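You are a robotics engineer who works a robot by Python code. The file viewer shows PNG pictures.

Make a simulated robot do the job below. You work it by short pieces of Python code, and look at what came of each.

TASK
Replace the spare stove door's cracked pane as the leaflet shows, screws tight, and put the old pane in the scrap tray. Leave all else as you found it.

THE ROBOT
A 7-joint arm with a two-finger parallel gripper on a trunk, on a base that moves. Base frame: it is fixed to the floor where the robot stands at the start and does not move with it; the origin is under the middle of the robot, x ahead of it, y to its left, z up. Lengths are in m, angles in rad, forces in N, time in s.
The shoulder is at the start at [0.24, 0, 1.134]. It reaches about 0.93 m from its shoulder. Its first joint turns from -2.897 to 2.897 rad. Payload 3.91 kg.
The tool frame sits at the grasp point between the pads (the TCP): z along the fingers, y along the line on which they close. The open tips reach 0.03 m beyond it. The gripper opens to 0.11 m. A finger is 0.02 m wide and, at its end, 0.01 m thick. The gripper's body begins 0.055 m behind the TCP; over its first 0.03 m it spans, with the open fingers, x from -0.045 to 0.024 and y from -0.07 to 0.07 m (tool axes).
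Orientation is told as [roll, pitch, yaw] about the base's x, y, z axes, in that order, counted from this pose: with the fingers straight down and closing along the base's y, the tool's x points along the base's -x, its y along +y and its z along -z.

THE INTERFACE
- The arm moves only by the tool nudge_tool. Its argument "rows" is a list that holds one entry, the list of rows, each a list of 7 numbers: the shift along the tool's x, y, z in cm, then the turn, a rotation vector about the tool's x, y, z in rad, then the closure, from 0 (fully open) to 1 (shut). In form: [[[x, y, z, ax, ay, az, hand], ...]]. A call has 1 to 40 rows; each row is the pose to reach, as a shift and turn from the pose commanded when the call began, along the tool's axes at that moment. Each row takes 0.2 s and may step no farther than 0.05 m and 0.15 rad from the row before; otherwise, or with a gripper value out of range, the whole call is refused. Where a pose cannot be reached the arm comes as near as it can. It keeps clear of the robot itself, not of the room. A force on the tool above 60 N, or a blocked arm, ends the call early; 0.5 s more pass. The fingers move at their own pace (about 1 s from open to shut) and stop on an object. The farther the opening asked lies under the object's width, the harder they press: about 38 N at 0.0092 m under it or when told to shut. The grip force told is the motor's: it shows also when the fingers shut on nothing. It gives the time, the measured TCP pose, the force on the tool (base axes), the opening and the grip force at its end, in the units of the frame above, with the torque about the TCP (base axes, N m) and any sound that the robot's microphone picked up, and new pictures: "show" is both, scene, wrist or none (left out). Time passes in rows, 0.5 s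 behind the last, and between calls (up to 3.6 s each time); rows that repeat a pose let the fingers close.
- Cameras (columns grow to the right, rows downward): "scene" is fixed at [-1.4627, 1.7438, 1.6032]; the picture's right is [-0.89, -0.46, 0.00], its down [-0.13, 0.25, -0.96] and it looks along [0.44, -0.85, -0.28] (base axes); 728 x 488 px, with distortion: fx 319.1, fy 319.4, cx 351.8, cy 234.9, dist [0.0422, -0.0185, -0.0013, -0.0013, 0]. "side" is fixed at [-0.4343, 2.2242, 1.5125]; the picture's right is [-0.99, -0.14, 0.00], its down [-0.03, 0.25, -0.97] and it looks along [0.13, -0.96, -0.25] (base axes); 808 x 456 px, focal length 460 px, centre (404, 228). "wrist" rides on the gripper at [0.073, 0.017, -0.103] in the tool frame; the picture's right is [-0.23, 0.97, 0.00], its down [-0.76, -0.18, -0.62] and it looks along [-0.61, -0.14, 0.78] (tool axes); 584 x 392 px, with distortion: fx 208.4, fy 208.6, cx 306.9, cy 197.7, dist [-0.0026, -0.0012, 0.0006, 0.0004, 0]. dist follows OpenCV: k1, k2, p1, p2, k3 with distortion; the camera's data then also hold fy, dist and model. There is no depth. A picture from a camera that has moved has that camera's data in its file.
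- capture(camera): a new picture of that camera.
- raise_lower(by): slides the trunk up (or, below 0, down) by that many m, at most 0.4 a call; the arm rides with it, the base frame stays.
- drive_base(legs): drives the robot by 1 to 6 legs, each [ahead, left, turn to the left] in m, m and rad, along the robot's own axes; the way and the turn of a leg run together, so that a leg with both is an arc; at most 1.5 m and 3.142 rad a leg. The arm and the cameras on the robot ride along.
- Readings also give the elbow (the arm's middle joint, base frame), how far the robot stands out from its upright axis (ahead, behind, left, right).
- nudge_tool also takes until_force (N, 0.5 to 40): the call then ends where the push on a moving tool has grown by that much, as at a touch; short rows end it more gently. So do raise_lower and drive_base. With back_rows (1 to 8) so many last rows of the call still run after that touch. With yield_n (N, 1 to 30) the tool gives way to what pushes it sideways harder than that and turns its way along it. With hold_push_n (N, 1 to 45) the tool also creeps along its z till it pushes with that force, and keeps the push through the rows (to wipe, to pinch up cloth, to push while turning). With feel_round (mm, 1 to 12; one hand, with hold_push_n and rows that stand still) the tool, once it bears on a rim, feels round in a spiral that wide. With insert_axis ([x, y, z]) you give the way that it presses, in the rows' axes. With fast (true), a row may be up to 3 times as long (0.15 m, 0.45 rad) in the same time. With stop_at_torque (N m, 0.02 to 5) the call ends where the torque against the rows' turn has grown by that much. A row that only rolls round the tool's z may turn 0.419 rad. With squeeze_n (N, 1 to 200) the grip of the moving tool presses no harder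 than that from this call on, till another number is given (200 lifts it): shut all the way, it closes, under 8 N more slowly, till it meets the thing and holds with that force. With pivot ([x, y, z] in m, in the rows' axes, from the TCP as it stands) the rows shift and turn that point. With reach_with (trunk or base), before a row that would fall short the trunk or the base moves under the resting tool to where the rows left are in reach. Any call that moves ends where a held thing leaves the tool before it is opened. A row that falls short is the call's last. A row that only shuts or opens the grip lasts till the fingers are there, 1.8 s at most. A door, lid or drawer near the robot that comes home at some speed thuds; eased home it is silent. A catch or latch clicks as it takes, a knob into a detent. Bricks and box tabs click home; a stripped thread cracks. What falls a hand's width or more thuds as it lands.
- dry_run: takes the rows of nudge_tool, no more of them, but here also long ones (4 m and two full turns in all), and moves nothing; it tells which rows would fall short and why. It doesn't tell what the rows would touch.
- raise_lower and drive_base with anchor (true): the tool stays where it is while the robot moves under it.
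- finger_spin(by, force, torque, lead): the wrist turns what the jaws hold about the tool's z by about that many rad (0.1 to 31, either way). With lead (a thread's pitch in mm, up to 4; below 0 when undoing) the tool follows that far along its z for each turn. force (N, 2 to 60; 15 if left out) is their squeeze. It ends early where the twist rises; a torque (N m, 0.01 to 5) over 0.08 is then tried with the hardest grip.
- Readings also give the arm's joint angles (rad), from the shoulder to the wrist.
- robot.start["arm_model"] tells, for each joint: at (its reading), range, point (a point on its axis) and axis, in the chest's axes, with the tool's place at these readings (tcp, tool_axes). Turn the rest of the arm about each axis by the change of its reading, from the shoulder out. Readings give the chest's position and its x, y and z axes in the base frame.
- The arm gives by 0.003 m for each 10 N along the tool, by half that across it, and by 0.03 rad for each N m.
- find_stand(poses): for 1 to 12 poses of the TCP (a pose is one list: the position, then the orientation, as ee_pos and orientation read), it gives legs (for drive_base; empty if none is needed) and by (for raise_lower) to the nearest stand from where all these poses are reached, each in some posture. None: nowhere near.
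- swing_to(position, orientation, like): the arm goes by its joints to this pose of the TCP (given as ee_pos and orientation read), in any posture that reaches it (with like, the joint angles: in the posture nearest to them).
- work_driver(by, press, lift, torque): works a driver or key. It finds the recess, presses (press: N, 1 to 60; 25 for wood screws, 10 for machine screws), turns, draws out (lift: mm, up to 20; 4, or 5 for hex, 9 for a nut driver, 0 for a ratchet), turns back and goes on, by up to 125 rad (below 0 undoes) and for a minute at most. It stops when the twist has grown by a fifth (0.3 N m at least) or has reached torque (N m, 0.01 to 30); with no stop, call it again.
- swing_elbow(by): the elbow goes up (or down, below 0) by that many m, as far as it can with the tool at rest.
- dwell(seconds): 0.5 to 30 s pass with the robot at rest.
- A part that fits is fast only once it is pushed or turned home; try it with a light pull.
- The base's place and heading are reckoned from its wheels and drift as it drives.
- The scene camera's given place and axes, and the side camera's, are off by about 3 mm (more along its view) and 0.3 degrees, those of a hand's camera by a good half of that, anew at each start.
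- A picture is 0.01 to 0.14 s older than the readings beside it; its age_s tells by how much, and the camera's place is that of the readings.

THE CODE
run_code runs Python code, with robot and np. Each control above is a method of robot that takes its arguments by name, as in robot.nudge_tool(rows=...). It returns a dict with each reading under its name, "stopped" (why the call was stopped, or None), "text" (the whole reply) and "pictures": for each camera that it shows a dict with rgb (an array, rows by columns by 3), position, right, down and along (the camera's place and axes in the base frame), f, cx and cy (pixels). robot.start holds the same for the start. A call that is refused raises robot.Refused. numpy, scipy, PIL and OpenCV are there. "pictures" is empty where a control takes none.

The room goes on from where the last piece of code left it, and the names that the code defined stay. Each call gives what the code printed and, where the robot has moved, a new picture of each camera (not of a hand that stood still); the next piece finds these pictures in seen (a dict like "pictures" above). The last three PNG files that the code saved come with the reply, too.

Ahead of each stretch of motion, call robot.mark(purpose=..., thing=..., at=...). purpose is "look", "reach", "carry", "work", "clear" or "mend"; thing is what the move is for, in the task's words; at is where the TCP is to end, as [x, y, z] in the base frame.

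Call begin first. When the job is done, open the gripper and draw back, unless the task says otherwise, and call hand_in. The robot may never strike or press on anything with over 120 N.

Request:
begin()

```text
The code runs in /workdir/runs/start0.
time_s: 0.0
ee_pos: [0.4601, 0.4903, 1.0895]
orientation: [-0.001, -0.002, 0.0]
force: [-0.6, 0.5, 0.7]
ft_torque: [0.0, -0.04, 0.01]
grip_width: 0.1097
gripper_force: 0.1
joint angles: [-1.974, 1.923, 1.51, 1.566, 1.218, 1.628, -2.754]
elbow: [0.1411, 0.3239, 1.2606]
trunk travel left (down, up): [-0.649, 0.033]
robot x, y, heading: [-0.0016, 0.0039, -0.002]
stands out: [0.507, 0.34, 0.56, 0.34]
chest position: [0.1389, -0.0003, 1.1344]
chest axes: [[1.0, 0.0, 0.0], [0.0, 1.0, 0.0], [0.0, 0.0, 1.0]]
at 0 s; pictures: scene, wrist, side
```

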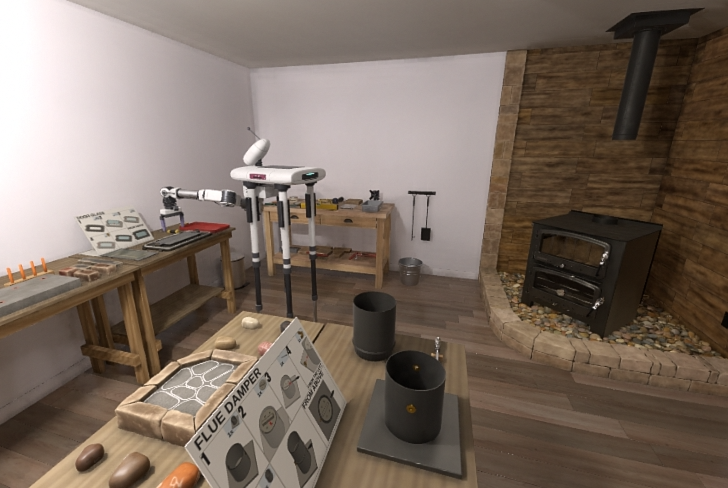

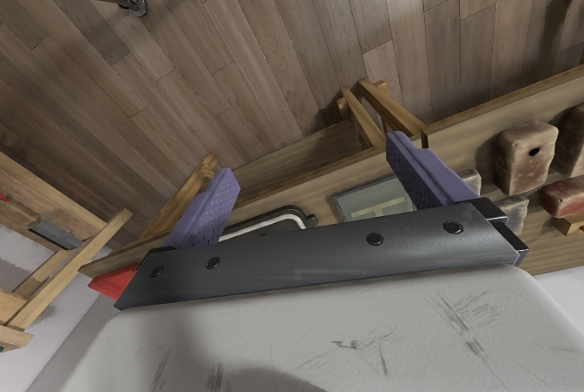

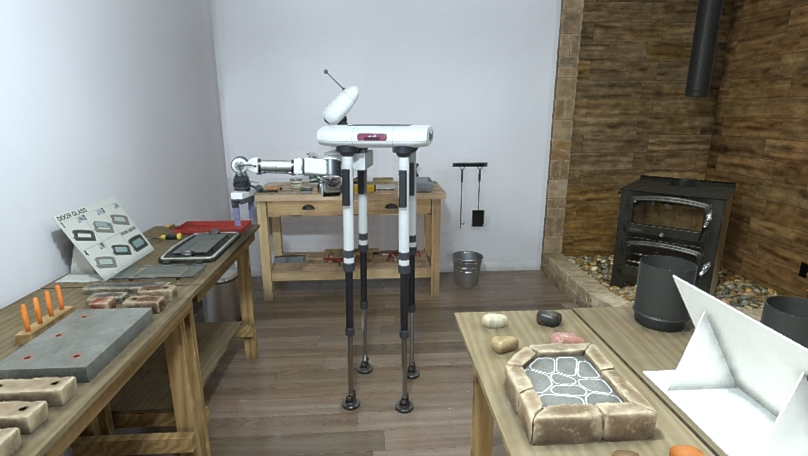

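```python
from PIL import Image
import cv2, json
print(robot.start.keys())
print(robot.start['arm_model'])
print(robot.start['text'])
P=robot.start['pictures']
for k in P: print(k,{a:b for a,b in P[k].items() if a!='rgb'})
def crop(p,box,s,name):
    im=Image.fromarray(p['rgb'] if isinstance(p,dict) else p).crop(box)
    im=im.resize((int(im.width*s),int(im.height*s)),Image.LANCZOS); im.save(name)
crop(P['side'],(30,170,290,330),5,'a.png')
crop(P['scene'],(50,180,260,300),6,'b.png')
```

```text
dict_keys(['stopped', 'text', 'time_s', 'ee_pos', 'orientation', 'force', 'ft_torque', 'grip_width', 'gripper_force', 'joint angles', 'elbow', 'trunk travel left (down, up)', 'robot x, y, heading', 'stands out', 'chest position', 'chest axes', 'pictures', 'arm_model'])
{'at': [-1.97379, 1.923, 1.50919, 1.56591, 1.21789, 1.62839, -2.75448], 'range': [[-2.86234, 2.86234], [-1.15192, 2.16421], [-2.56563, 2.56563], [0.03491, 2.56563], [-2.86234, 2.86234], [-2.00713, 2.00713], [-3.00197, 3.00197]], 'point': [[0.1, 0.0, 0.1], [0.1, 0.0, 0.0], [0.0602, 0.0932, 0.0373], [0.0002, 0.3239, 0.1263], [0.0935, 0.3977, 0.1453], [0.3199, 0.4897, 0.1598], [0.32, 0.4898, 0.0898]], 'axis': [[0.0, 0.0, -1.0], [0.9199, 0.3922, 0.0], [-0.3681, 0.8634, 0.345], [-0.0785, 0.3409, -0.9368], [0.9247, 0.3761, 0.0595], [-0.3768, 0.9263, -0.0003], [0.0019, 0.0005, -1.0]], 'slides': [False, False, False, False, False, False, False], 'tcp': [0.3203, 0.4898, -0.0452], 'tool_axes': [[-1.0, 0.0008, -0.0019], [0.0008, 1.0, 0.0005], [0.0019, 0.0005, -1.0]]}
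time_s: 0.0
ee_pos: [0.4601, 0.4903, 1.0895]
orientation: [-0.001, -0.002, 0.0]
force: [-0.6, 0.5, 0.7]
ft_torque: [0.0, -0.04, 0.01]
grip_width: 0.1097
gripper_force: 0.1
joint angles: [-1.974, 1.923, 1.51, 1.566, 1.218, 1.628, -2.754]
elbow: [0.1411, 0.3239, 1.2606]
trunk travel left (down, up): [-0.649, 0.033]
robot x, y, heading: [-0.0016, 0.0039, -0.002]
stands out: [0.507, 0.34, 0.56, 0.34]
chest position: [0.1389, -0.0003, 1.1344]
chest axes: [[1.0, 0.0, 0.0], [0.0, 1.0, 0.0], [0.0, 0.0, 1.0]]
scene {'position': array([-1.4627,  1.7438,  1.6032]), 'right': array([-0.8889, -0.458 ,  0.    ]), 'down': array([-0.1289,  0.2501, -0.9596]), 'along': array([ 0.4395, -0.853 , -0.2813]), 'f': 319.1, 'cx': 351.8, 'cy': 234.9, 'fy': 319.4, 'dist': array([ 0.0422, -0.0185, -0.0013, -0.0013,  0.    ]), 'model': 'radial', 'age_s': 0.084}
wrist {'position': array([0.3872, 0.5058, 1.1923]), 'right': array([0.2259, 0.9742, 0.0021]), 'down': array([ 0.7598, -0.1776,  0.6255]), 'along': array([ 0.6097, -0.1397, -0.7802]), 'f': 208.4, 'cx': 306.9, 'cy': 197.7, 'fy': 208.6, 'dist': array([-0.0026, -0.0012,  0.0006,  0.0004,  0.    ]), 'model': 'radial', 'age_s': 0.023}
side {'position': array([-0.4343,  2.2242,  1.5125]), 'right': array([-0.9908, -0.1353,  0.    ]), 'down': array([-0.0341,  0.2496, -0.9678]), 'along': array([ 0.131 , -0.9589, -0.2519]), 'f': 459.8, 'cx': 404.0, 'cy': 228.0, 'age_s': 0.062}
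at 0 s; pictures: a.png, b.png
```

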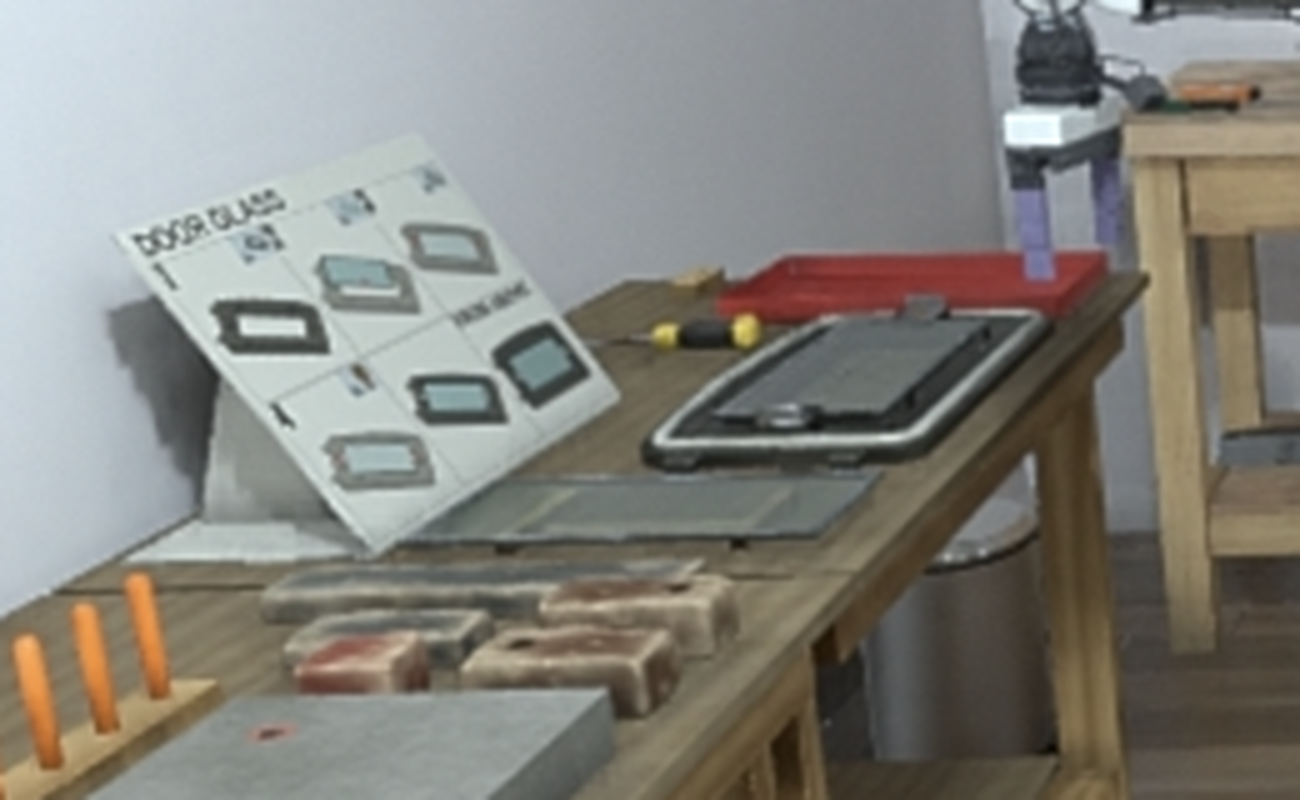

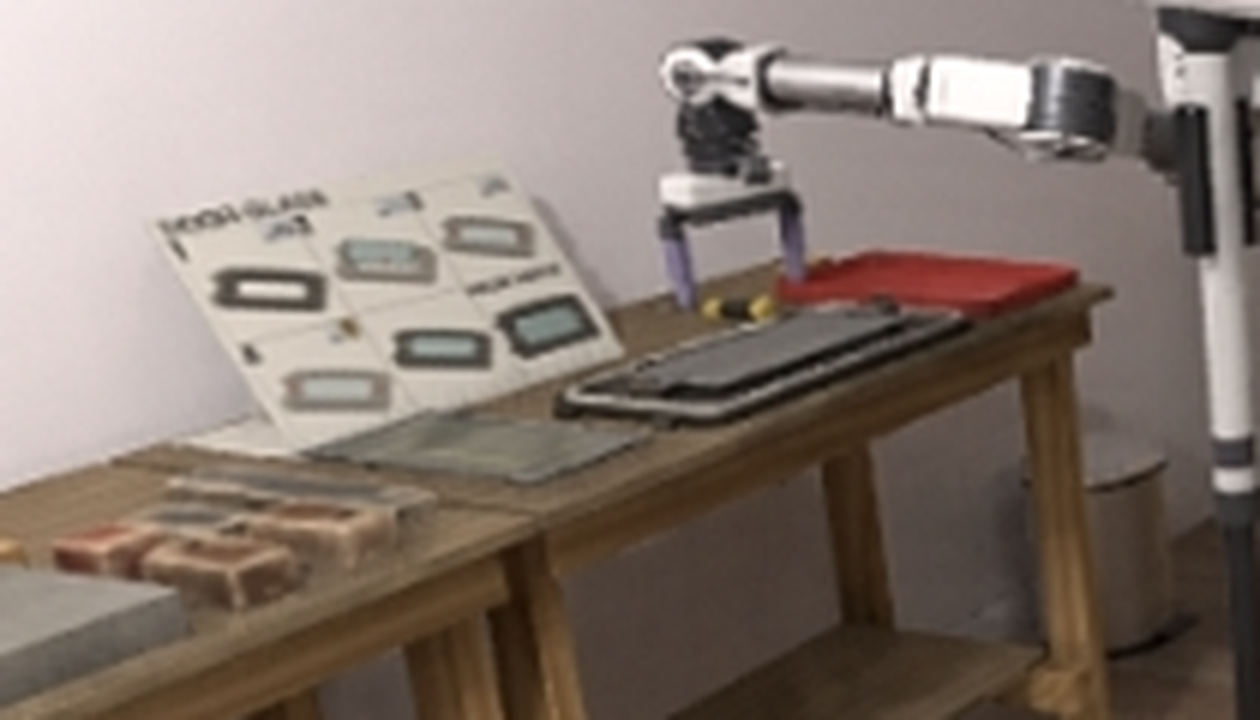

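```python
from scipy.spatial.transform import Rotation as Rot
def Kd(p):
    K=np.array([[p['f'],0,p['cx']],[0,p.get('fy',p['f']),p['cy']],[0,0,1.]])
    return K,np.array(p.get('dist',np.zeros(5)),float)
def Rc(p):
    M=np.array([p['right'],p['down'],p['along']],float).T
    u,s,vt=np.linalg.svd(M); return u@vt
def ray(p,uv):
    K,d=Kd(p)
    n=cv2.undistortPoints(np.array(uv,float).reshape(1,1,2),K,d).ravel()
    v=Rc(p)@np.array([n[0],n[1],1.]); return np.array(p['position'],float),v/np.linalg.norm(v)
def proj(p,X):
    K,d=Kd(p); X=np.atleast_2d(np.array(X,float))
    Y=(X-p['position'])@Rc(p)
    uv,_=cv2.projectPoints(Y,np.zeros(3),np.zeros(3),K,d); return uv.reshape(-1,2)
def onz(p,uv,z):
    o,v=ray(p,uv); return o+v*(z-o[2])/v[2]
def tri(obs):
    A=np.zeros((3,3));b=np.zeros(3);L=[]
    for p,uv in obs:
        o,v=ray(p,uv);M=np.eye(3)-np.outer(v,v);A+=M;b+=M@o;L.append((o,M))
    X=np.linalg.solve(A,b); return X,[round(float(np.linalg.norm(M@(X-o))),4) for o,M in L]
np.set_printoptions(precision=4,suppress=True,linewidth=150)
sd=lambda x,y:(30+x/5-.5,170+y/5-.5)
sc=lambda x,y:(50+x/6-.5,180+y/6-.5)
pairs={'leafTL':((112,232),(143,220)),'leafTR':((420,135),(492,155)),'leafBR':((622,398),(626,353)),'leafBL':((372,555),(297,452)),
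'tablecorner':((1147,274),(1113,287)),'driver butt':((760,331),(777,308)),'driver neck':((652,335),(704,308)),
'pane near':((822,535),(525,482)),'pane near2':((883,472),(650,432)),'pane far':((392,543),(298,455)),'tray':((1105,254),(1078,270)),'trayb':((785,256),(875,252)),'clip':((925,303),(880,302)),'clip2':((790,413),(648,382))}
for k,(a,b) in pairs.items(): print(k,*tri([(P['side'],sd(*a)),(P['scene'],sc(*b))]))
# average several captures to lower grain
def avg(cam,n=6):
    ps=[robot.capture(camera=cam)['pictures'][cam] for _ in range(n)]
    q=dict(ps[-1]); q['rgb']=np.mean([p['rgb'].astype(float) for p in ps],0).round().astype(np.uint8); return q
S0=avg('side',8); C0=avg('scene',8); W0=avg('wrist',3)
crop(S0,(45,190,165,290),10,'a.png')
crop(C0,(70,200,160,260),13,'b.png')
crop(S0,(135,210,265,290),10,'c.png')
```

```text
leafTL [1.1191 0.721  1.1167] [0.0008, 0.0008]
leafTR [1.1874 0.3222 1.1149] [0.0012, 0.0012]
leafBR [1.051  0.2824 0.8546] [0.0006, 0.0006]
leafBL [0.9674 0.6986 0.8602] [0.0041, 0.0041]
tablecorner [ 0.7771 -0.2814  0.8461] [0.0002, 0.0002]
driver butt [1.0398 0.075  0.8657] [0.0012, 0.0012]
driver neck [1.1307 0.12   0.8678] [0.0014, 0.0014]
pane near [0.6036 0.6665 0.8802] [0.001, 0.001]
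pane near2 [0.6465 0.5076 0.8773] [0.0026, 0.0026]
pane far [0.9375 0.7105 0.8709] [0.001, 0.001]
tray [ 0.8123 -0.2509  0.8761] [0.0008, 0.0008]
trayb [ 1.1764 -0.188   0.8762] [0.0014, 0.0014]
clip [0.8726 0.0378 0.8896] [0.0015, 0.0015]
clip2 [0.7859 0.4175 0.8927] [0.0001, 0.0001]
at 0 s; pictures: a.png, b.png, c.png
```

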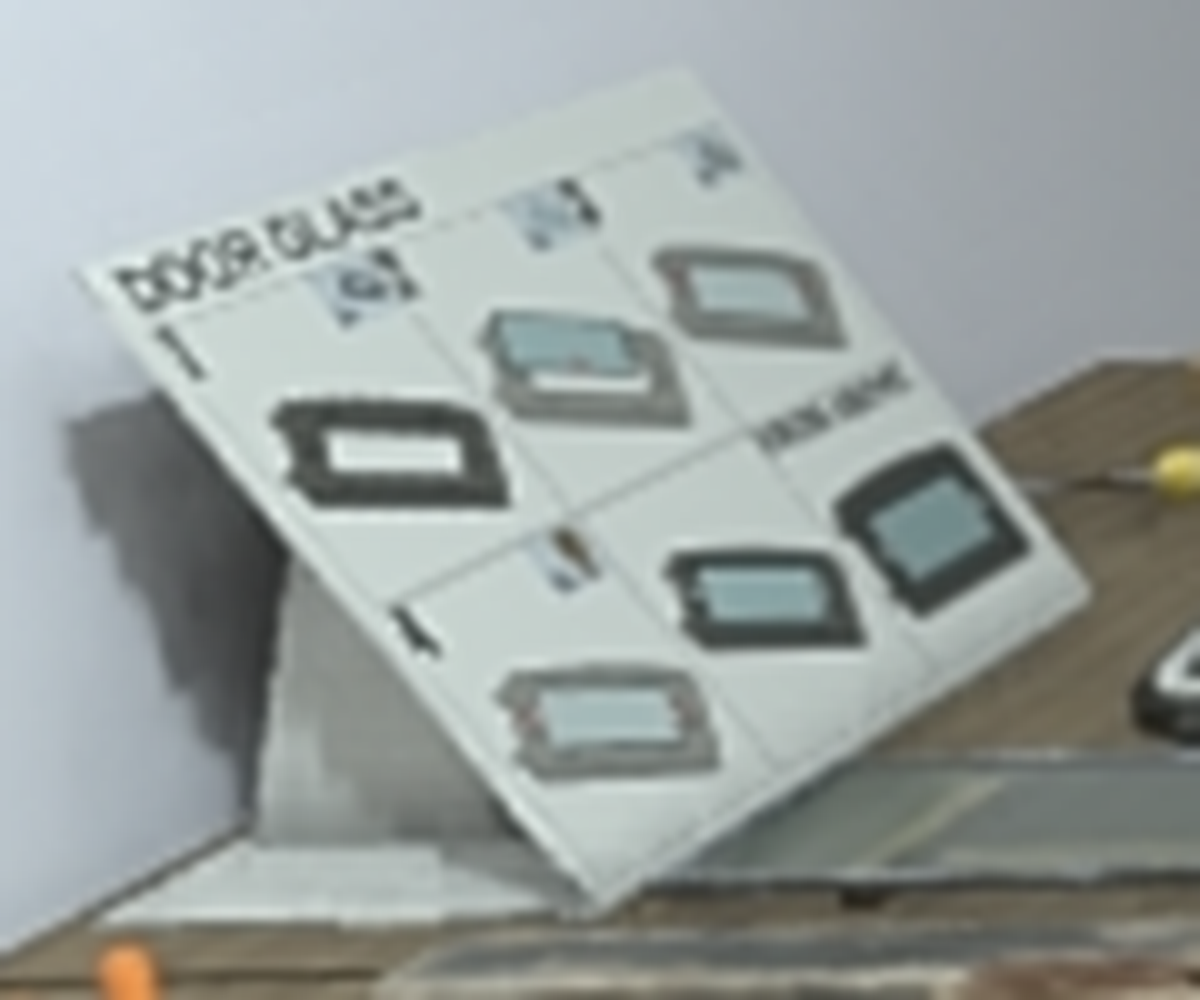

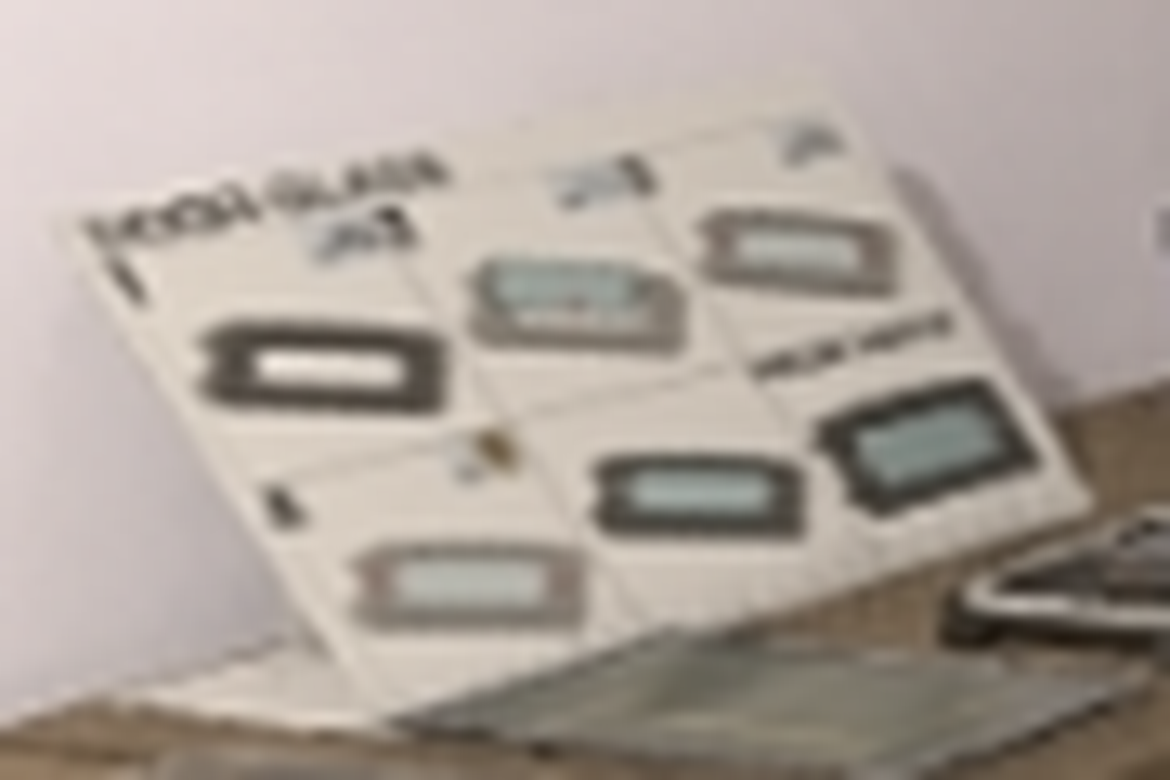

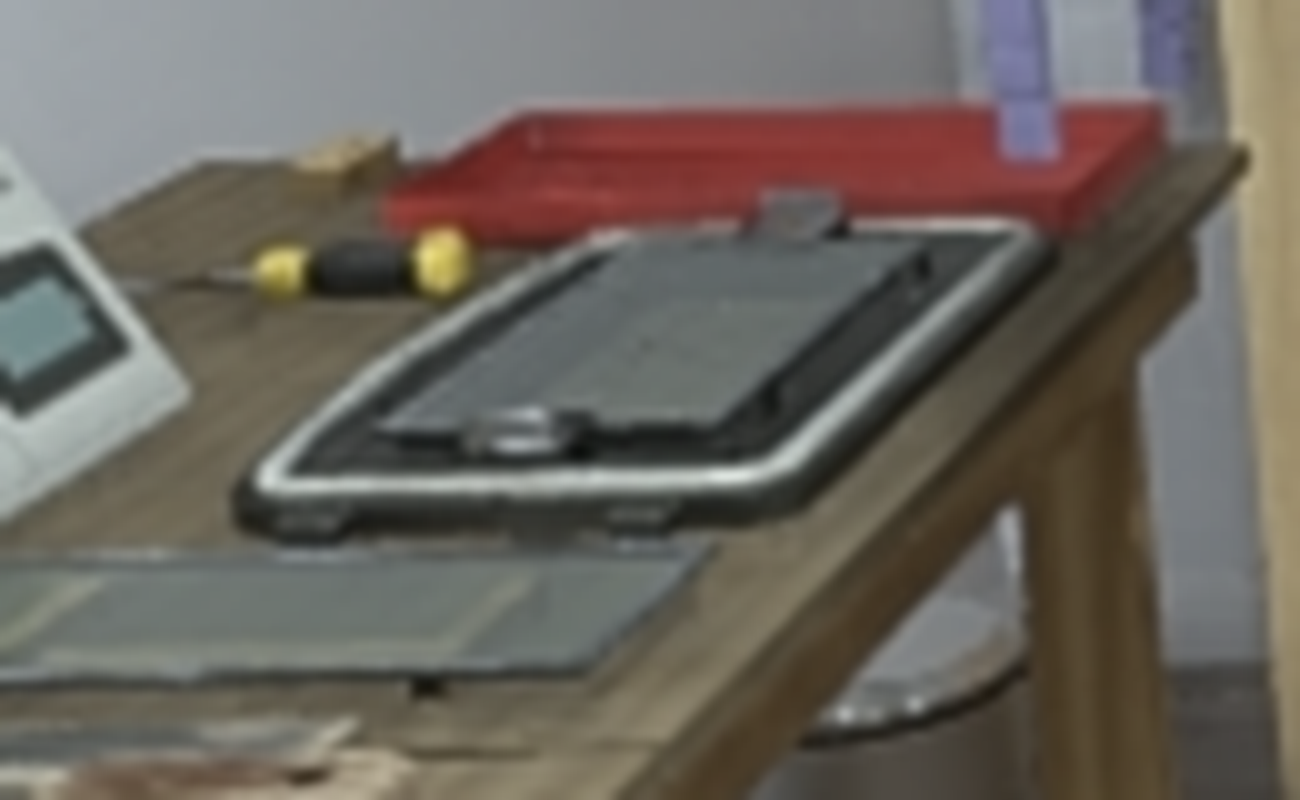

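```python
R0=np.diag([-1.,1,-1])
def o2R(o): return Rot.from_euler('xyz',o).as_matrix()@R0
def R2o(R): return Rot.from_matrix(R@R0.T).as_euler('xyz')
st=robot.start
Rt=o2R(st['orientation']); pt=np.array(st['ee_pos'])
CAMp=Rt.T@(P['wrist']['position']-pt); CAMR=Rt.T@Rc(P['wrist'])
print(CAMp,CAMR)
def vcam(p,R):
    q={k:v for k,v in P['wrist'].items() if k!='rgb'}
    M=R@CAMR; q.update(position=np.array(p)+R@CAMp,right=M[:,0],down=M[:,1],along=M[:,2]); return q
leaf=np.array([[1.1191,0.721,1.1167],[1.1874,0.3222,1.1149],[1.051,0.2824,0.8546],[0.9674,0.6986,0.8602]])
for p,o in [((0.93,0.46,1.07),(0,-0.75,0.19)),((0.93,0.46,1.07),(0,-0.85,0.19)),((0.95,0.47,1.10),(0,-0.80,0.19)),((0.95,0.47,1.10),(0.1,-0.80,0.35))]:
    print(p,o,proj(vcam(p,o2R(o)),leaf).round().tolist())
crop(W0,(200,150,440,250),5,'a.png')
```

```text
[ 0.0727  0.0154 -0.103 ] [[-0.2259 -0.761  -0.6081]
 [ 0.9741 -0.1782 -0.1389]
 [-0.0026 -0.6238  0.7816]]
(0.93, 0.46, 1.07) (0, -0.75, 0.19) [[478.0, 218.0], [231.0, 255.0], [146.0, 68.0], [508.0, -40.0]]
(0.93, 0.46, 1.07) (0, -0.85, 0.19) [[472.0, 203.0], [231.0, 241.0], [130.0, 49.0], [523.0, -74.0]]
(0.95, 0.47, 1.1) (0, -0.8, 0.19) [[475.0, 191.0], [219.0, 233.0], [115.0, 24.0], [517.0, -112.0]]
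(0.95, 0.47, 1.1) (0.1, -0.8, 0.35) [[423.0, 193.0], [176.0, 250.0], [41.0, 2.0], [444.0, -46.0]]
at 0 s; pictures: a.png
```

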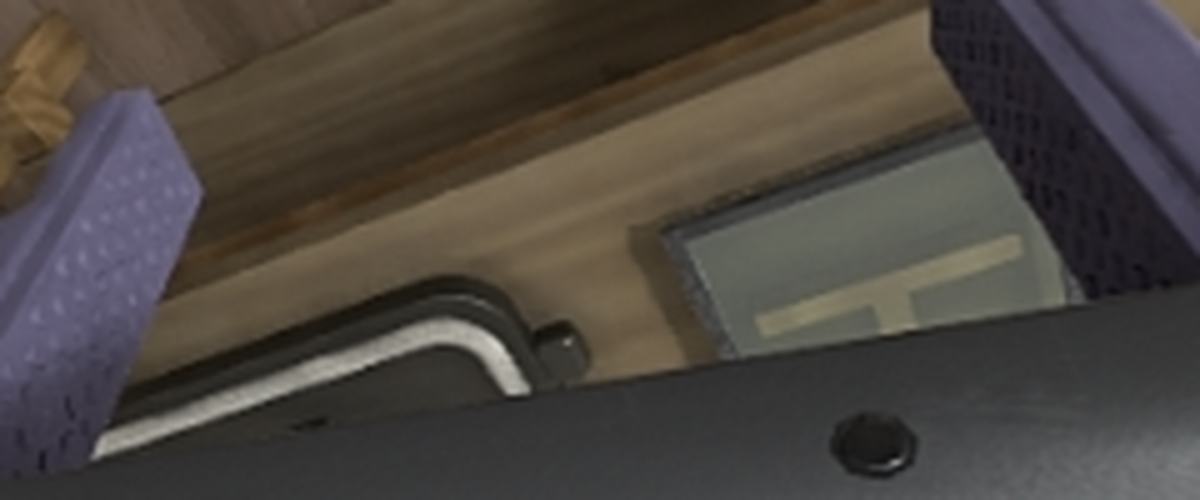

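```python
robot.mark(purpose="reach",thing="spare stove door",at=[0.50,0.71,1.09])
r=robot.drive_base(legs=[[0.16,0.115,0.19]])
print(r['text'])
W1=avg('wrist',4)
def up(p,name,s=2.5,box=None):
    im=Image.fromarray(p['rgb'])
    if box: im=im.crop(box)
    im=im.resize((int(im.width*s),int(im.height*s)),Image.LANCZOS); im.save(name)
up(W1,'a.png')
```

```text
time_s: 2.5
ee_pos: [0.5098, 0.6953, 1.0883]
orientation: [0.0, -0.002, 0.186]
force: [0.1, -0.3, -0.2]
ft_torque: [-0.02, 0.04, -0.02]
grip_width: 0.1097
gripper_force: 0.1
joint angles: [-1.97, 1.885, 1.473, 1.567, 1.255, 1.662, -2.766]
elbow: [0.2278, 0.4768, 1.2492]
trunk travel left (down, up): [-0.65, 0.033]
robot x, y, heading: [0.1516, 0.1316, 0.186]
stands out: [0.507, 0.34, 0.56, 0.34]
chest position: [0.286, 0.1538, 1.1349]
chest axes: [[0.9824, 0.1866, -0.0002], [-0.1866, 0.9824, -0.0002], [0.0002, 0.0003, 1.0]]
at 2 s; pictures: scene, wrist, side, a.png
```

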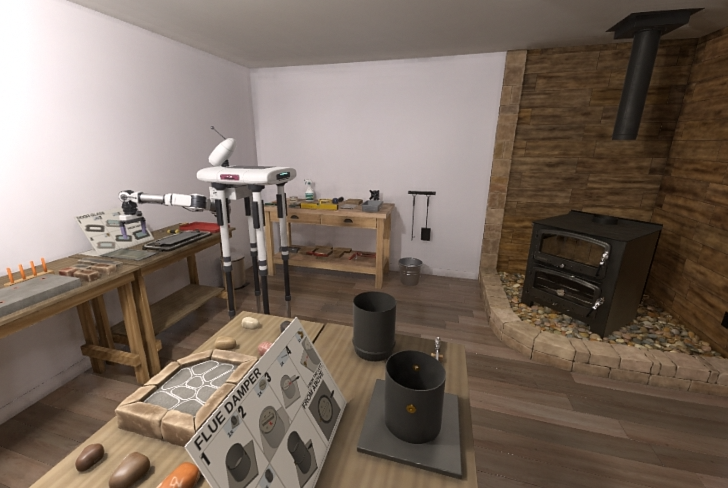

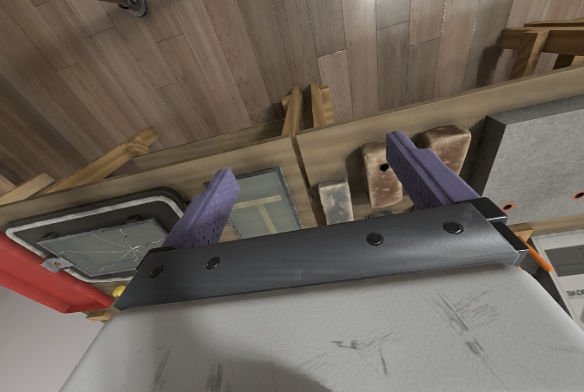

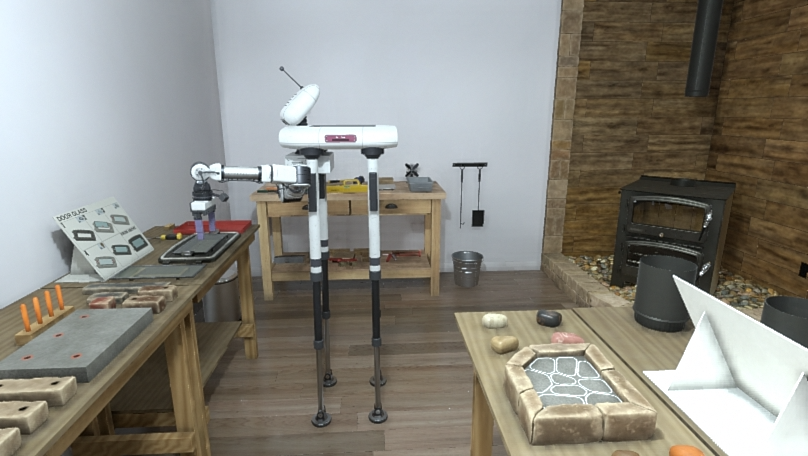

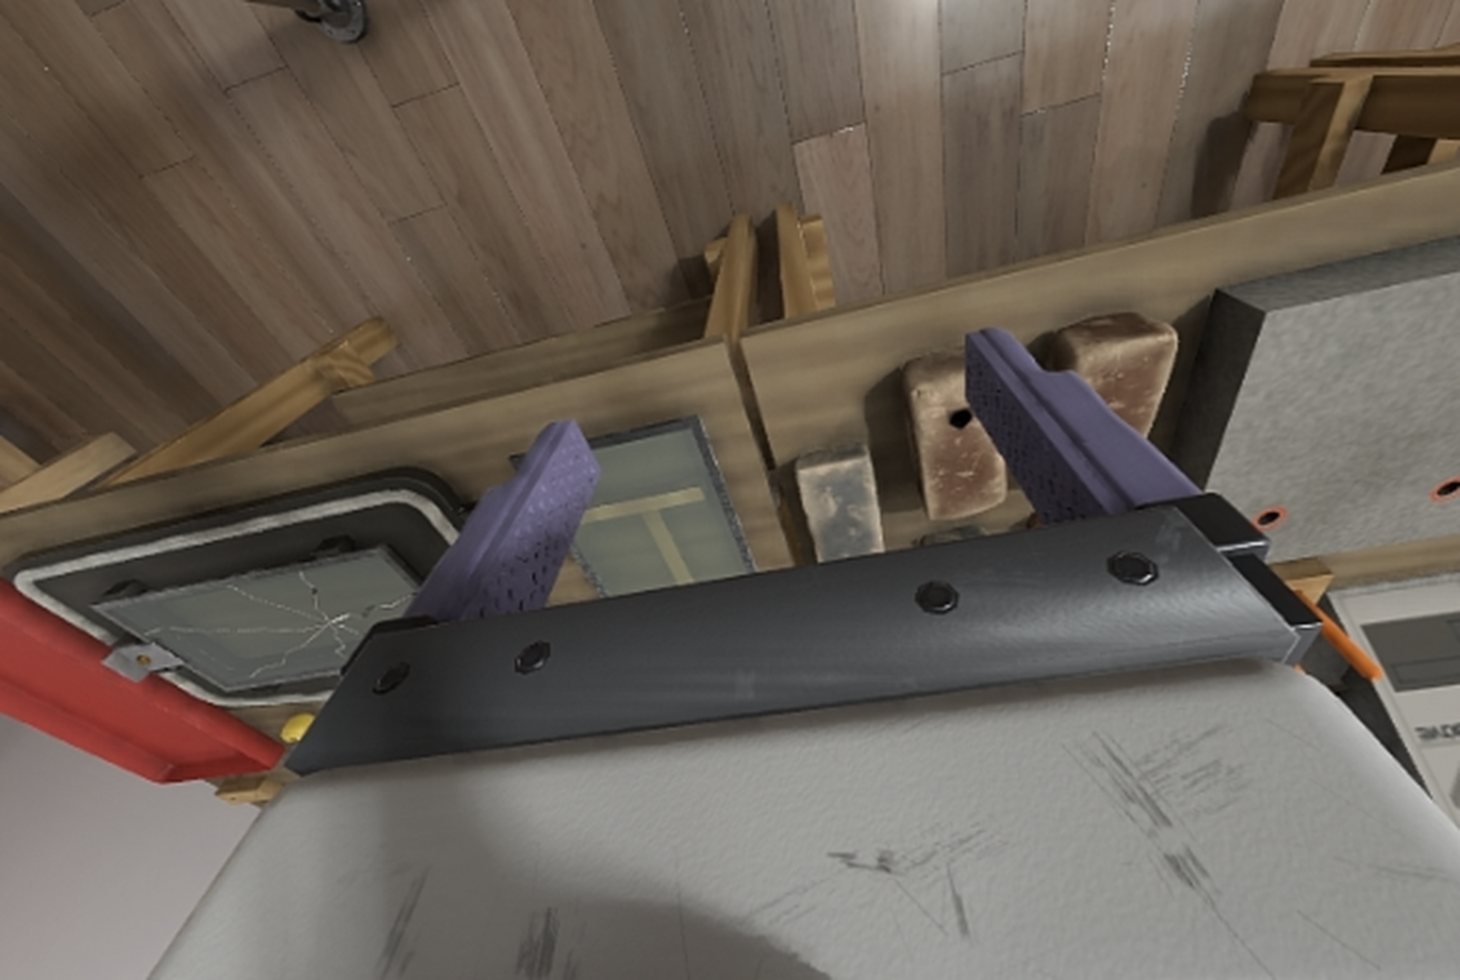

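```python
from scipy.spatial.transform import Slerp
from scipy.ndimage import gaussian_filter1d
class S: pass
G=S(); G.r=r; G.p=np.array(r['ee_pos']); G.R=o2R(r['orientation']); G.h=0.0
def sync(r=None):
    r=r or G.r; G.r=r; G.p=np.array(r['ee_pos']); G.R=o2R(r['orientation'])
def brief(r):
    print('t',r['time_s'],'p',r['ee_pos'],'o',r['orientation'],'F',r['force'],'T',r['ft_torque'],'w',r['grip_width'],'gf',r['gripper_force'],'q',r['joint angles'],'elb',r['elbow'],'stop',r['stopped'])
    known=('time_s','ee_pos','orientation','force:','ft_torque','grip_width','gripper_force','joint angles','elbow','trunk travel','robot x','stands out','chest ')
    for l in r['text'].split('\n'):
        if not l.startswith(known): print('   >',l)
def row(p,R,h):
    return [float(x) for x in list(100*G.R.T@(np.array(p)-G.p))+list(Rot.from_matrix(G.R.T@R).as_rotvec())+[h]]
def plan(wps,v=0.04,w=0.12,smooth=0.06,ease=True):
    # wps: list of (p,R,h) ; None keeps the previous
    ps=[G.p];Rs=[G.R];hs=[G.h]
    for p,R,h in wps:
        ps.append(ps[-1] if p is None else np.array(p,float));Rs.append(Rs[-1] if R is None else R);hs.append(hs[-1] if h is None else h)
    L=[0]
    for i in range(1,len(ps)):
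        L.append(L[-1]+max(np.linalg.norm(ps[i]-ps[i-1])/v,Rot.from_matrix(Rs[i-1].T@Rs[i]).magnitude()/w,1e-3))
    L=np.array(L); n=max(1,int(np.ceil(L[-1]+(1.2 if ease and L[-1]>1.5 else 0))))
    wt=np.ones(n)
    if ease and n>=3: wt[0]=wt[-1]=0.45
    s=np.cumsum(wt)/wt.sum()*L[-1]; s[-1]=L[-1]
    sl=Slerp(L,Rot.from_matrix(Rs)); ps=np.array(ps)
    out=[]
    for x in s:
        d=min(0.7,x,L[-1]-x) if smooth and len(wps)>1 else 0
        xs=np.clip(x+np.linspace(-d,d,7),0,L[-1])
        p=np.array([np.interp(xs,L,ps[:,k]).mean() for k in range(3)])
        out.append((p,sl(xs).mean().as_matrix(),float(np.interp(x,L,hs))))
    return out
def run(poses,quiet=False,**kw):
    while poses:
        part,poses=poses[:40],poses[40:]
        r=robot.nudge_tool(rows=[[row(*q) for q in part]],**kw); G.r=r
        G.h=part[-1][2]
        if r['stopped'] or 'hold_push_n' in kw or 'yield_n' in kw:
            sync(r)
            if r['stopped']: break
        else: G.p,G.R=np.array(part[-1][0],float),part[-1][1]
    if not quiet:
        brief(r); print('   err mm',(1000*(np.array(r['ee_pos'])-G.p)).round(1),'rot',Rot.from_matrix(o2R(r['orientation'])@G.R.T).as_rotvec().round(3))
    return r
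def go(wps,v=0.04,w=0.12,**kw): return run(plan(wps,v,w),**kw)
def dry(wps,v=0.04,w=0.12):
    d=robot.dry_run(rows=[[row(*q) for q in plan(wps,v,w)][:40]]); print(d['text']); return d
TH=0.19
RT=Rot.from_euler('z',TH).as_matrix()
def T2B(u,v=None,z=None): return RT@np.array([u,v,z] if v is not None else u,float)
def B2T(p): return RT.T@np.array(p,float)
print([B2T(x) for x in leaf])
p1=np.array([0.72,0.47,1.09]); R1=o2R([0,-0.12,TH])
p2=np.array([0.90,0.46,1.04]); R2=o2R([0,-0.75,TH])
print(proj(vcam(p2,R2),leaf))
dry([(p1,R1,0),(p2,R2,0)])
robot.mark(purpose="look",thing="leaflet",at=list(p2))
go([(p1,R1,0)])
W2=avg('wrist',4); up(W2,'a.png')
```

```text
[array([1.2351, 0.4967, 1.1167]), array([1.2269, 0.0922, 1.1149]), array([1.0854, 0.0788, 0.8546]), array([1.0819, 0.5033, 0.8602])]
[[467.9766 237.2948]
 [237.8318 269.2267]
 [162.1387 102.6103]
 [490.8601  14.6205]]
would fall short: row 4, 5, 6, 7, 8, 9, 10, 11, 12, 13, 14, 15 (row 4: the arm would meet the robot's body; short by 0.028 m and 0.017 rad; another posture of the arm reaches the last pose; with reach_with the robot looks for a place from which the rows are in reach)
t 3.7 p [0.5778, 0.6208, 1.0887] o [0.0, -0.037, 0.186] F [0.0, 0.0, -0.3] T [-0.03, 0.03, -0.01] w 0.1097 gf 0.0 q [-1.939, 1.944, 1.456, 1.78, 1.176, 1.56, -3.011] elb [0.2397, 0.4729, 1.2724] stop None
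   > out of reach, approached as far as the arm can: row 4 (row 4: the arm would meet the robot's body; short by 0.034 m and 0.017 rad)
   > joints allow a turn about the tool's z of: [6.109, 0.0]
   err mm [-142.2  150.8   -1.3] rot [-0.016  0.082 -0.004]
at 4 s; pictures: scene, wrist, side, a.png
```

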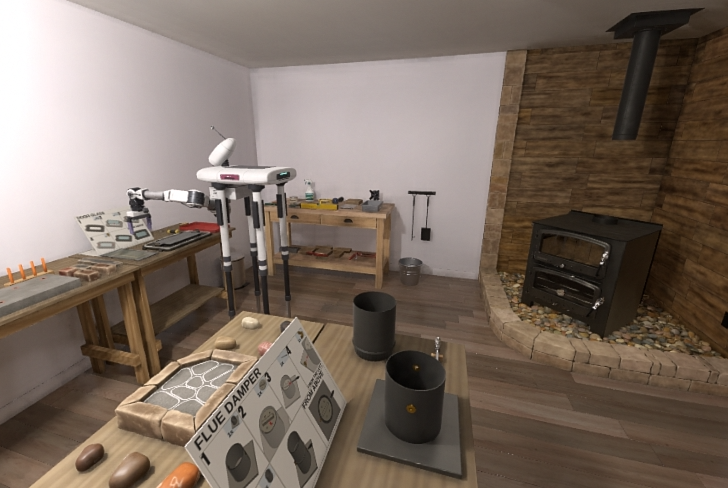

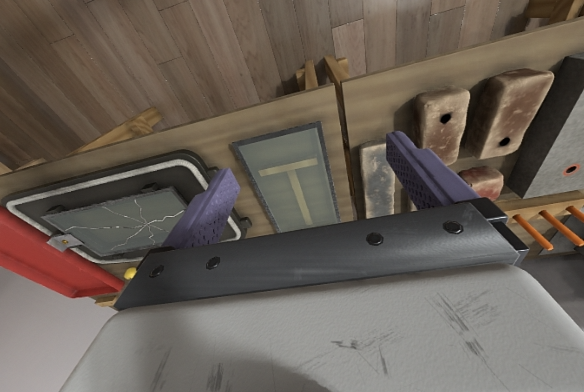

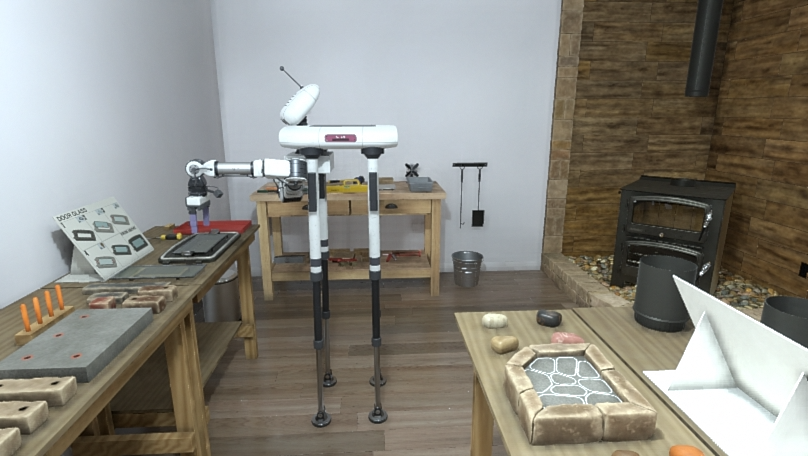

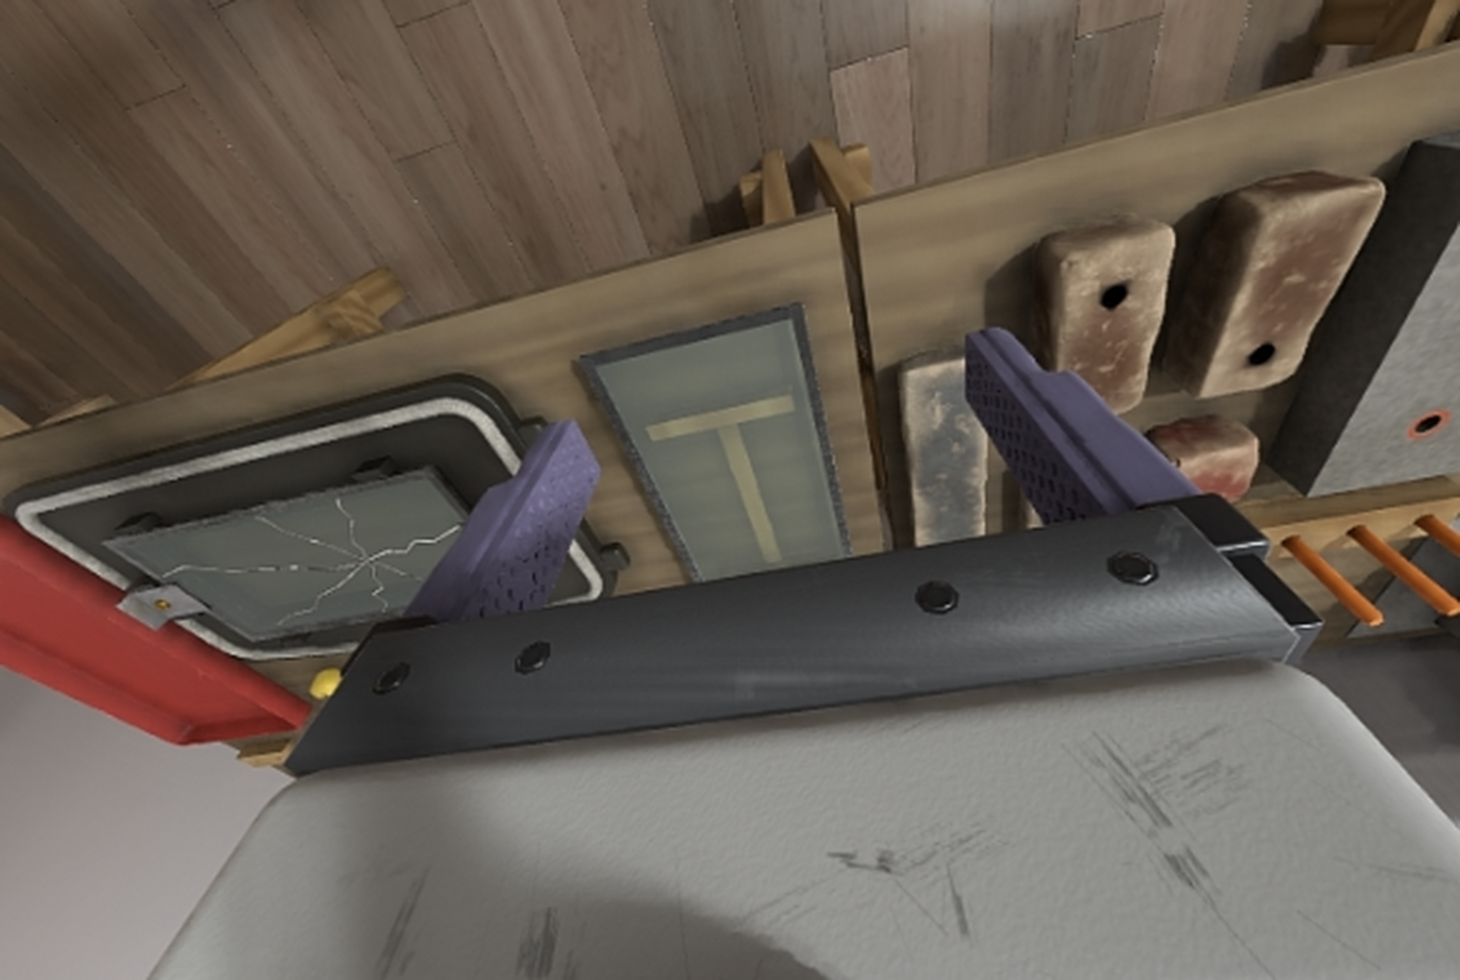

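```python
sync()
AM=robot.start['arm_model']; q0=np.array(AM['at']); QR=np.array(AM['range']); PT=np.array(AM['point']); AX=np.array(AM['axis']); AX/=np.linalg.norm(AX,axis=1)[:,None]
TCP0=np.array(AM['tcp']); TA0=np.array(AM['tool_axes']).T
u_,s_,v_=np.linalg.svd(TA0); TA0=u_@v_
def rv(a,t):
    K=np.array([[0,-a[2],a[1]],[a[2],0,-a[0]],[-a[1],a[0],0]]); return np.eye(3)+np.sin(t)*K+(1-np.cos(t))*K@K
def chest(r=None):
    r=r or G.r; M=np.array(r['chest axes']).T; u,s,v=np.linalg.svd(M); return np.array(r['chest position']),u@v
def fk(q,ch=None,full=False):
    t,R=ch or chest(); t=t.copy(); pts=[];axs=[]
    for i in range(7):
        pts.append(R@PT[i]+t); axs.append(R@AX[i])
        Ri=rv(AX[i],q[i]-q0[i]); t=t+R@(PT[i]-Ri@PT[i]); R=R@Ri
    p=R@TCP0+t
    if full: return p,R@TA0,np.array(pts),np.array(axs)
    return p,R@TA0
p,R,pts,axs=fk(G.r['joint angles'],full=True); print(p,R2o(R),pts)
print(fk(np.zeros(7),(np.zeros(3),np.eye(3)),True))
def ik(p,R,q,ch=None,qpref=None,it=80,m=0.03):
    q=np.array(q,float); ch=ch or chest()
    for k in range(it):
        pp,RR,pts,axs=fk(q,ch,True)
        e=np.r_[p-pp,0.3*Rot.from_matrix(R@RR.T).as_rotvec()]
        J=np.vstack([np.cross(axs,pp-pts).T,0.3*axs.T])
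        Ji=J.T@np.linalg.inv(J@J.T+1e-4*np.eye(6)); dq=Ji@e
        if qpref is not None and k<it-15: dq+=(np.eye(7)-Ji@J)@(0.2*(qpref-q))
        elif np.linalg.norm(e)<1e-5: break
        dq*=min(1,0.3/(np.abs(dq).max()+1e-9)); q=np.clip(q+dq,QR[:,0]+m,QR[:,1]-m)
    return q,np.linalg.norm(e)
def sols(p,R,n=40,ch=None):
    rng=np.random.default_rng(0); out=[]
    for i in range(n):
        q,e=ik(np.array(p,float),R,rng.uniform(QR[:,0],QR[:,1]),ch,qpref=QR.mean(1))
        if e<1e-3 and not any(np.abs(q-o).max()<0.3 for o in out): out.append(q)
    for q in out: print(q.round(2),'elbow',fk(q,ch,True)[2][3].round(2))
    return out
sols(p2,R2);print()
sols([0.83,0.23,1.05],o2R([0,0,TH]));
```

```text
[0.5784 0.6198 1.089 ] [-0.0011 -0.04    0.189 ] [[0.3857 0.1726 1.2352]
 [0.3857 0.1726 1.1352]
 [0.3326 0.2579 1.1746]
 [0.2393 0.4745 1.2702]
 [0.338  0.5416 1.2869]
 [0.5703 0.6185 1.2938]
 [0.5731 0.619  1.2239]]
(array([ 0.1002,  0.    , -0.9249]), array([[-1.    ,  0.0001,  0.    ],
       [ 0.0001,  1.    ,  0.    ],
       [-0.    ,  0.    , -1.    ]]), array([[ 0.1   ,  0.    ,  0.1   ],
       [ 0.1   ,  0.    ,  0.    ],
       [ 0.1001,  0.0001, -0.108 ],
       [ 0.1354,  0.0001, -0.36  ],
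       [ 0.1   ,  0.0001, -0.4751],
       [ 0.1001,  0.0002, -0.7199],
       [ 0.1001,  0.0001, -0.7899]]), array([[ 0.    ,  0.    , -1.    ],
       [ 0.    , -1.    ,  0.    ],
       [ 0.    , -0.    , -1.    ],
       [-0.0001, -1.    , -0.    ],
       [ 0.0001,  0.0001, -1.    ],
       [-0.    , -1.    , -0.0001],
       [ 0.    ,  0.    , -1.    ]]))
[-0.38  0.71 -0.05  1.95 -0.27 -1.95  0.23] elbow [0.61 0.31 0.89]
[-1.4   1.85  1.62  1.95  1.82  0.81  2.38] elbow [0.41 0.52 1.23]
[ 0.55  2.03 -1.75  1.95 -1.99  1.16 -1.54] elbow [0.7  0.09 1.29]
[-0.43  0.71  0.01  1.95  2.83  1.94 -2.95] elbow [0.6  0.32 0.89]
[-1.1   0.96  0.86  1.95 -0.8  -1.65 -0.28] elbow [0.5  0.46 0.95]

[-0.85  1.47  1.17  1.95 -1.62 -1.98 -1.09] elbow [0.6  0.47 1.11]
[-0.92  1.67  1.32  1.95  1.38  1.76  2.08] elbow [0.58 0.48 1.18]
[ 1.03  1.66 -1.31  1.95 -1.39  1.78 -2.2 ] elbow [ 0.65 -0.07  1.18]
[ 0.97  1.47 -1.17  1.95  1.62 -1.98  0.96] elbow [ 0.66 -0.06  1.11]
at 4 s; pictures: none, as the robot has not moved
```

```python
from PIL import ImageDraw
def top(p,z,u0,u1,v0,v1,res=0.001,name=None,grid=0.05):
    # table frame top view: u up, v to the left
    us=np.arange(u1,u0,-res); vs=np.arange(v1,v0,-res)
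    U,V=np.meshgrid(us,vs,indexing='ij'); X=np.stack([U,V,np.full_like(U,z)],-1).reshape(-1,3)@RT.T
    Y=(X-p['position'])@Rc(p); K,d=Kd(p); zz=np.maximum(Y[:,2],1e-3); x=Y[:,0]/zz;y=Y[:,1]/zz; r2=x*x+y*y
    f=1+d[0]*r2+d[1]*r2**2+d[4]*r2**3
    xd=x*f+2*d[2]*x*y+d[3]*(r2+2*x*x); yd=y*f+d[2]*(r2+2*y*y)+2*d[3]*x*y
    mx=K[0,0]*xd+K[0,2]; my=K[1,1]*yd+K[1,2]; mx[r2>5]=-10
    im=cv2.remap(p['rgb'],mx.reshape(U.shape).astype('f4'),my.reshape(U.shape).astype('f4'),cv2.INTER_CUBIC)
    im=Image.fromarray(im); D=ImageDraw.Draw(im)
    if grid:
        for u in np.arange(np.ceil(u0/grid)*grid,u1,grid):
            D.text((2,(u1-u)/res-5),'%.3f'%u,fill='yellow')
            for v in np.arange(np.ceil(v0/grid)*grid,v1,grid):
                a,b=(v1-v)/res,(u1-u)/res; D.line([a-2,b,a+2,b],fill='cyan');D.line([a,b-2,a,b+2],fill='cyan')
        for v in np.arange(np.ceil(v0/grid)*grid,v1,grid): D.text(((v1-v)/res-12,2),'%.3f'%v,fill='yellow')
    if name: im.save(name)
    return im
s25=lambda x,y:(x/2.5-.5,y/2.5-.5)
for n,obs in {'tabcorner':[(W1,s25(727,340)),(W2,s25(836,209))],'paneL':[(W1,s25(696,416)),(W2,s25(802,303))],'paneR':[(W1,s25(510,457)),(W2,s25(580,357)),(W0,(200+660/5-.5,150+230/5-.5))],
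 'oldR':[(W1,s25(91,607)),(W2,s25(102,542))],'oldL':[(W1,s25(386,545)),(W2,s25(431,465))],'screwR':[(W1,s25(143,659)),(W2,s25(162,604))]}.items():
    X,e=tri(obs); print(n,B2T(X),e)
top(W2,0.85,0.6,1.3,-0.5,0.65,0.0008,'a.png');
```

```text
tabcorner [0.69   0.5436 0.8434] [0.0011, 0.0011]
paneL [0.728 0.513 0.873] [0.0003, 0.0003]
paneR [0.7309 0.3641 0.8672] [0.0009, 0.0011, 0.0018]
oldR [ 0.7837 -0.0929  0.8829] [0.0006, 0.0006]
oldL [0.7851 0.2156 0.8723] [0.0013, 0.0013]
screwR [ 0.8641 -0.1318  0.8794] [0.0001, 0.0001]
at 4 s; pictures: a.png
```

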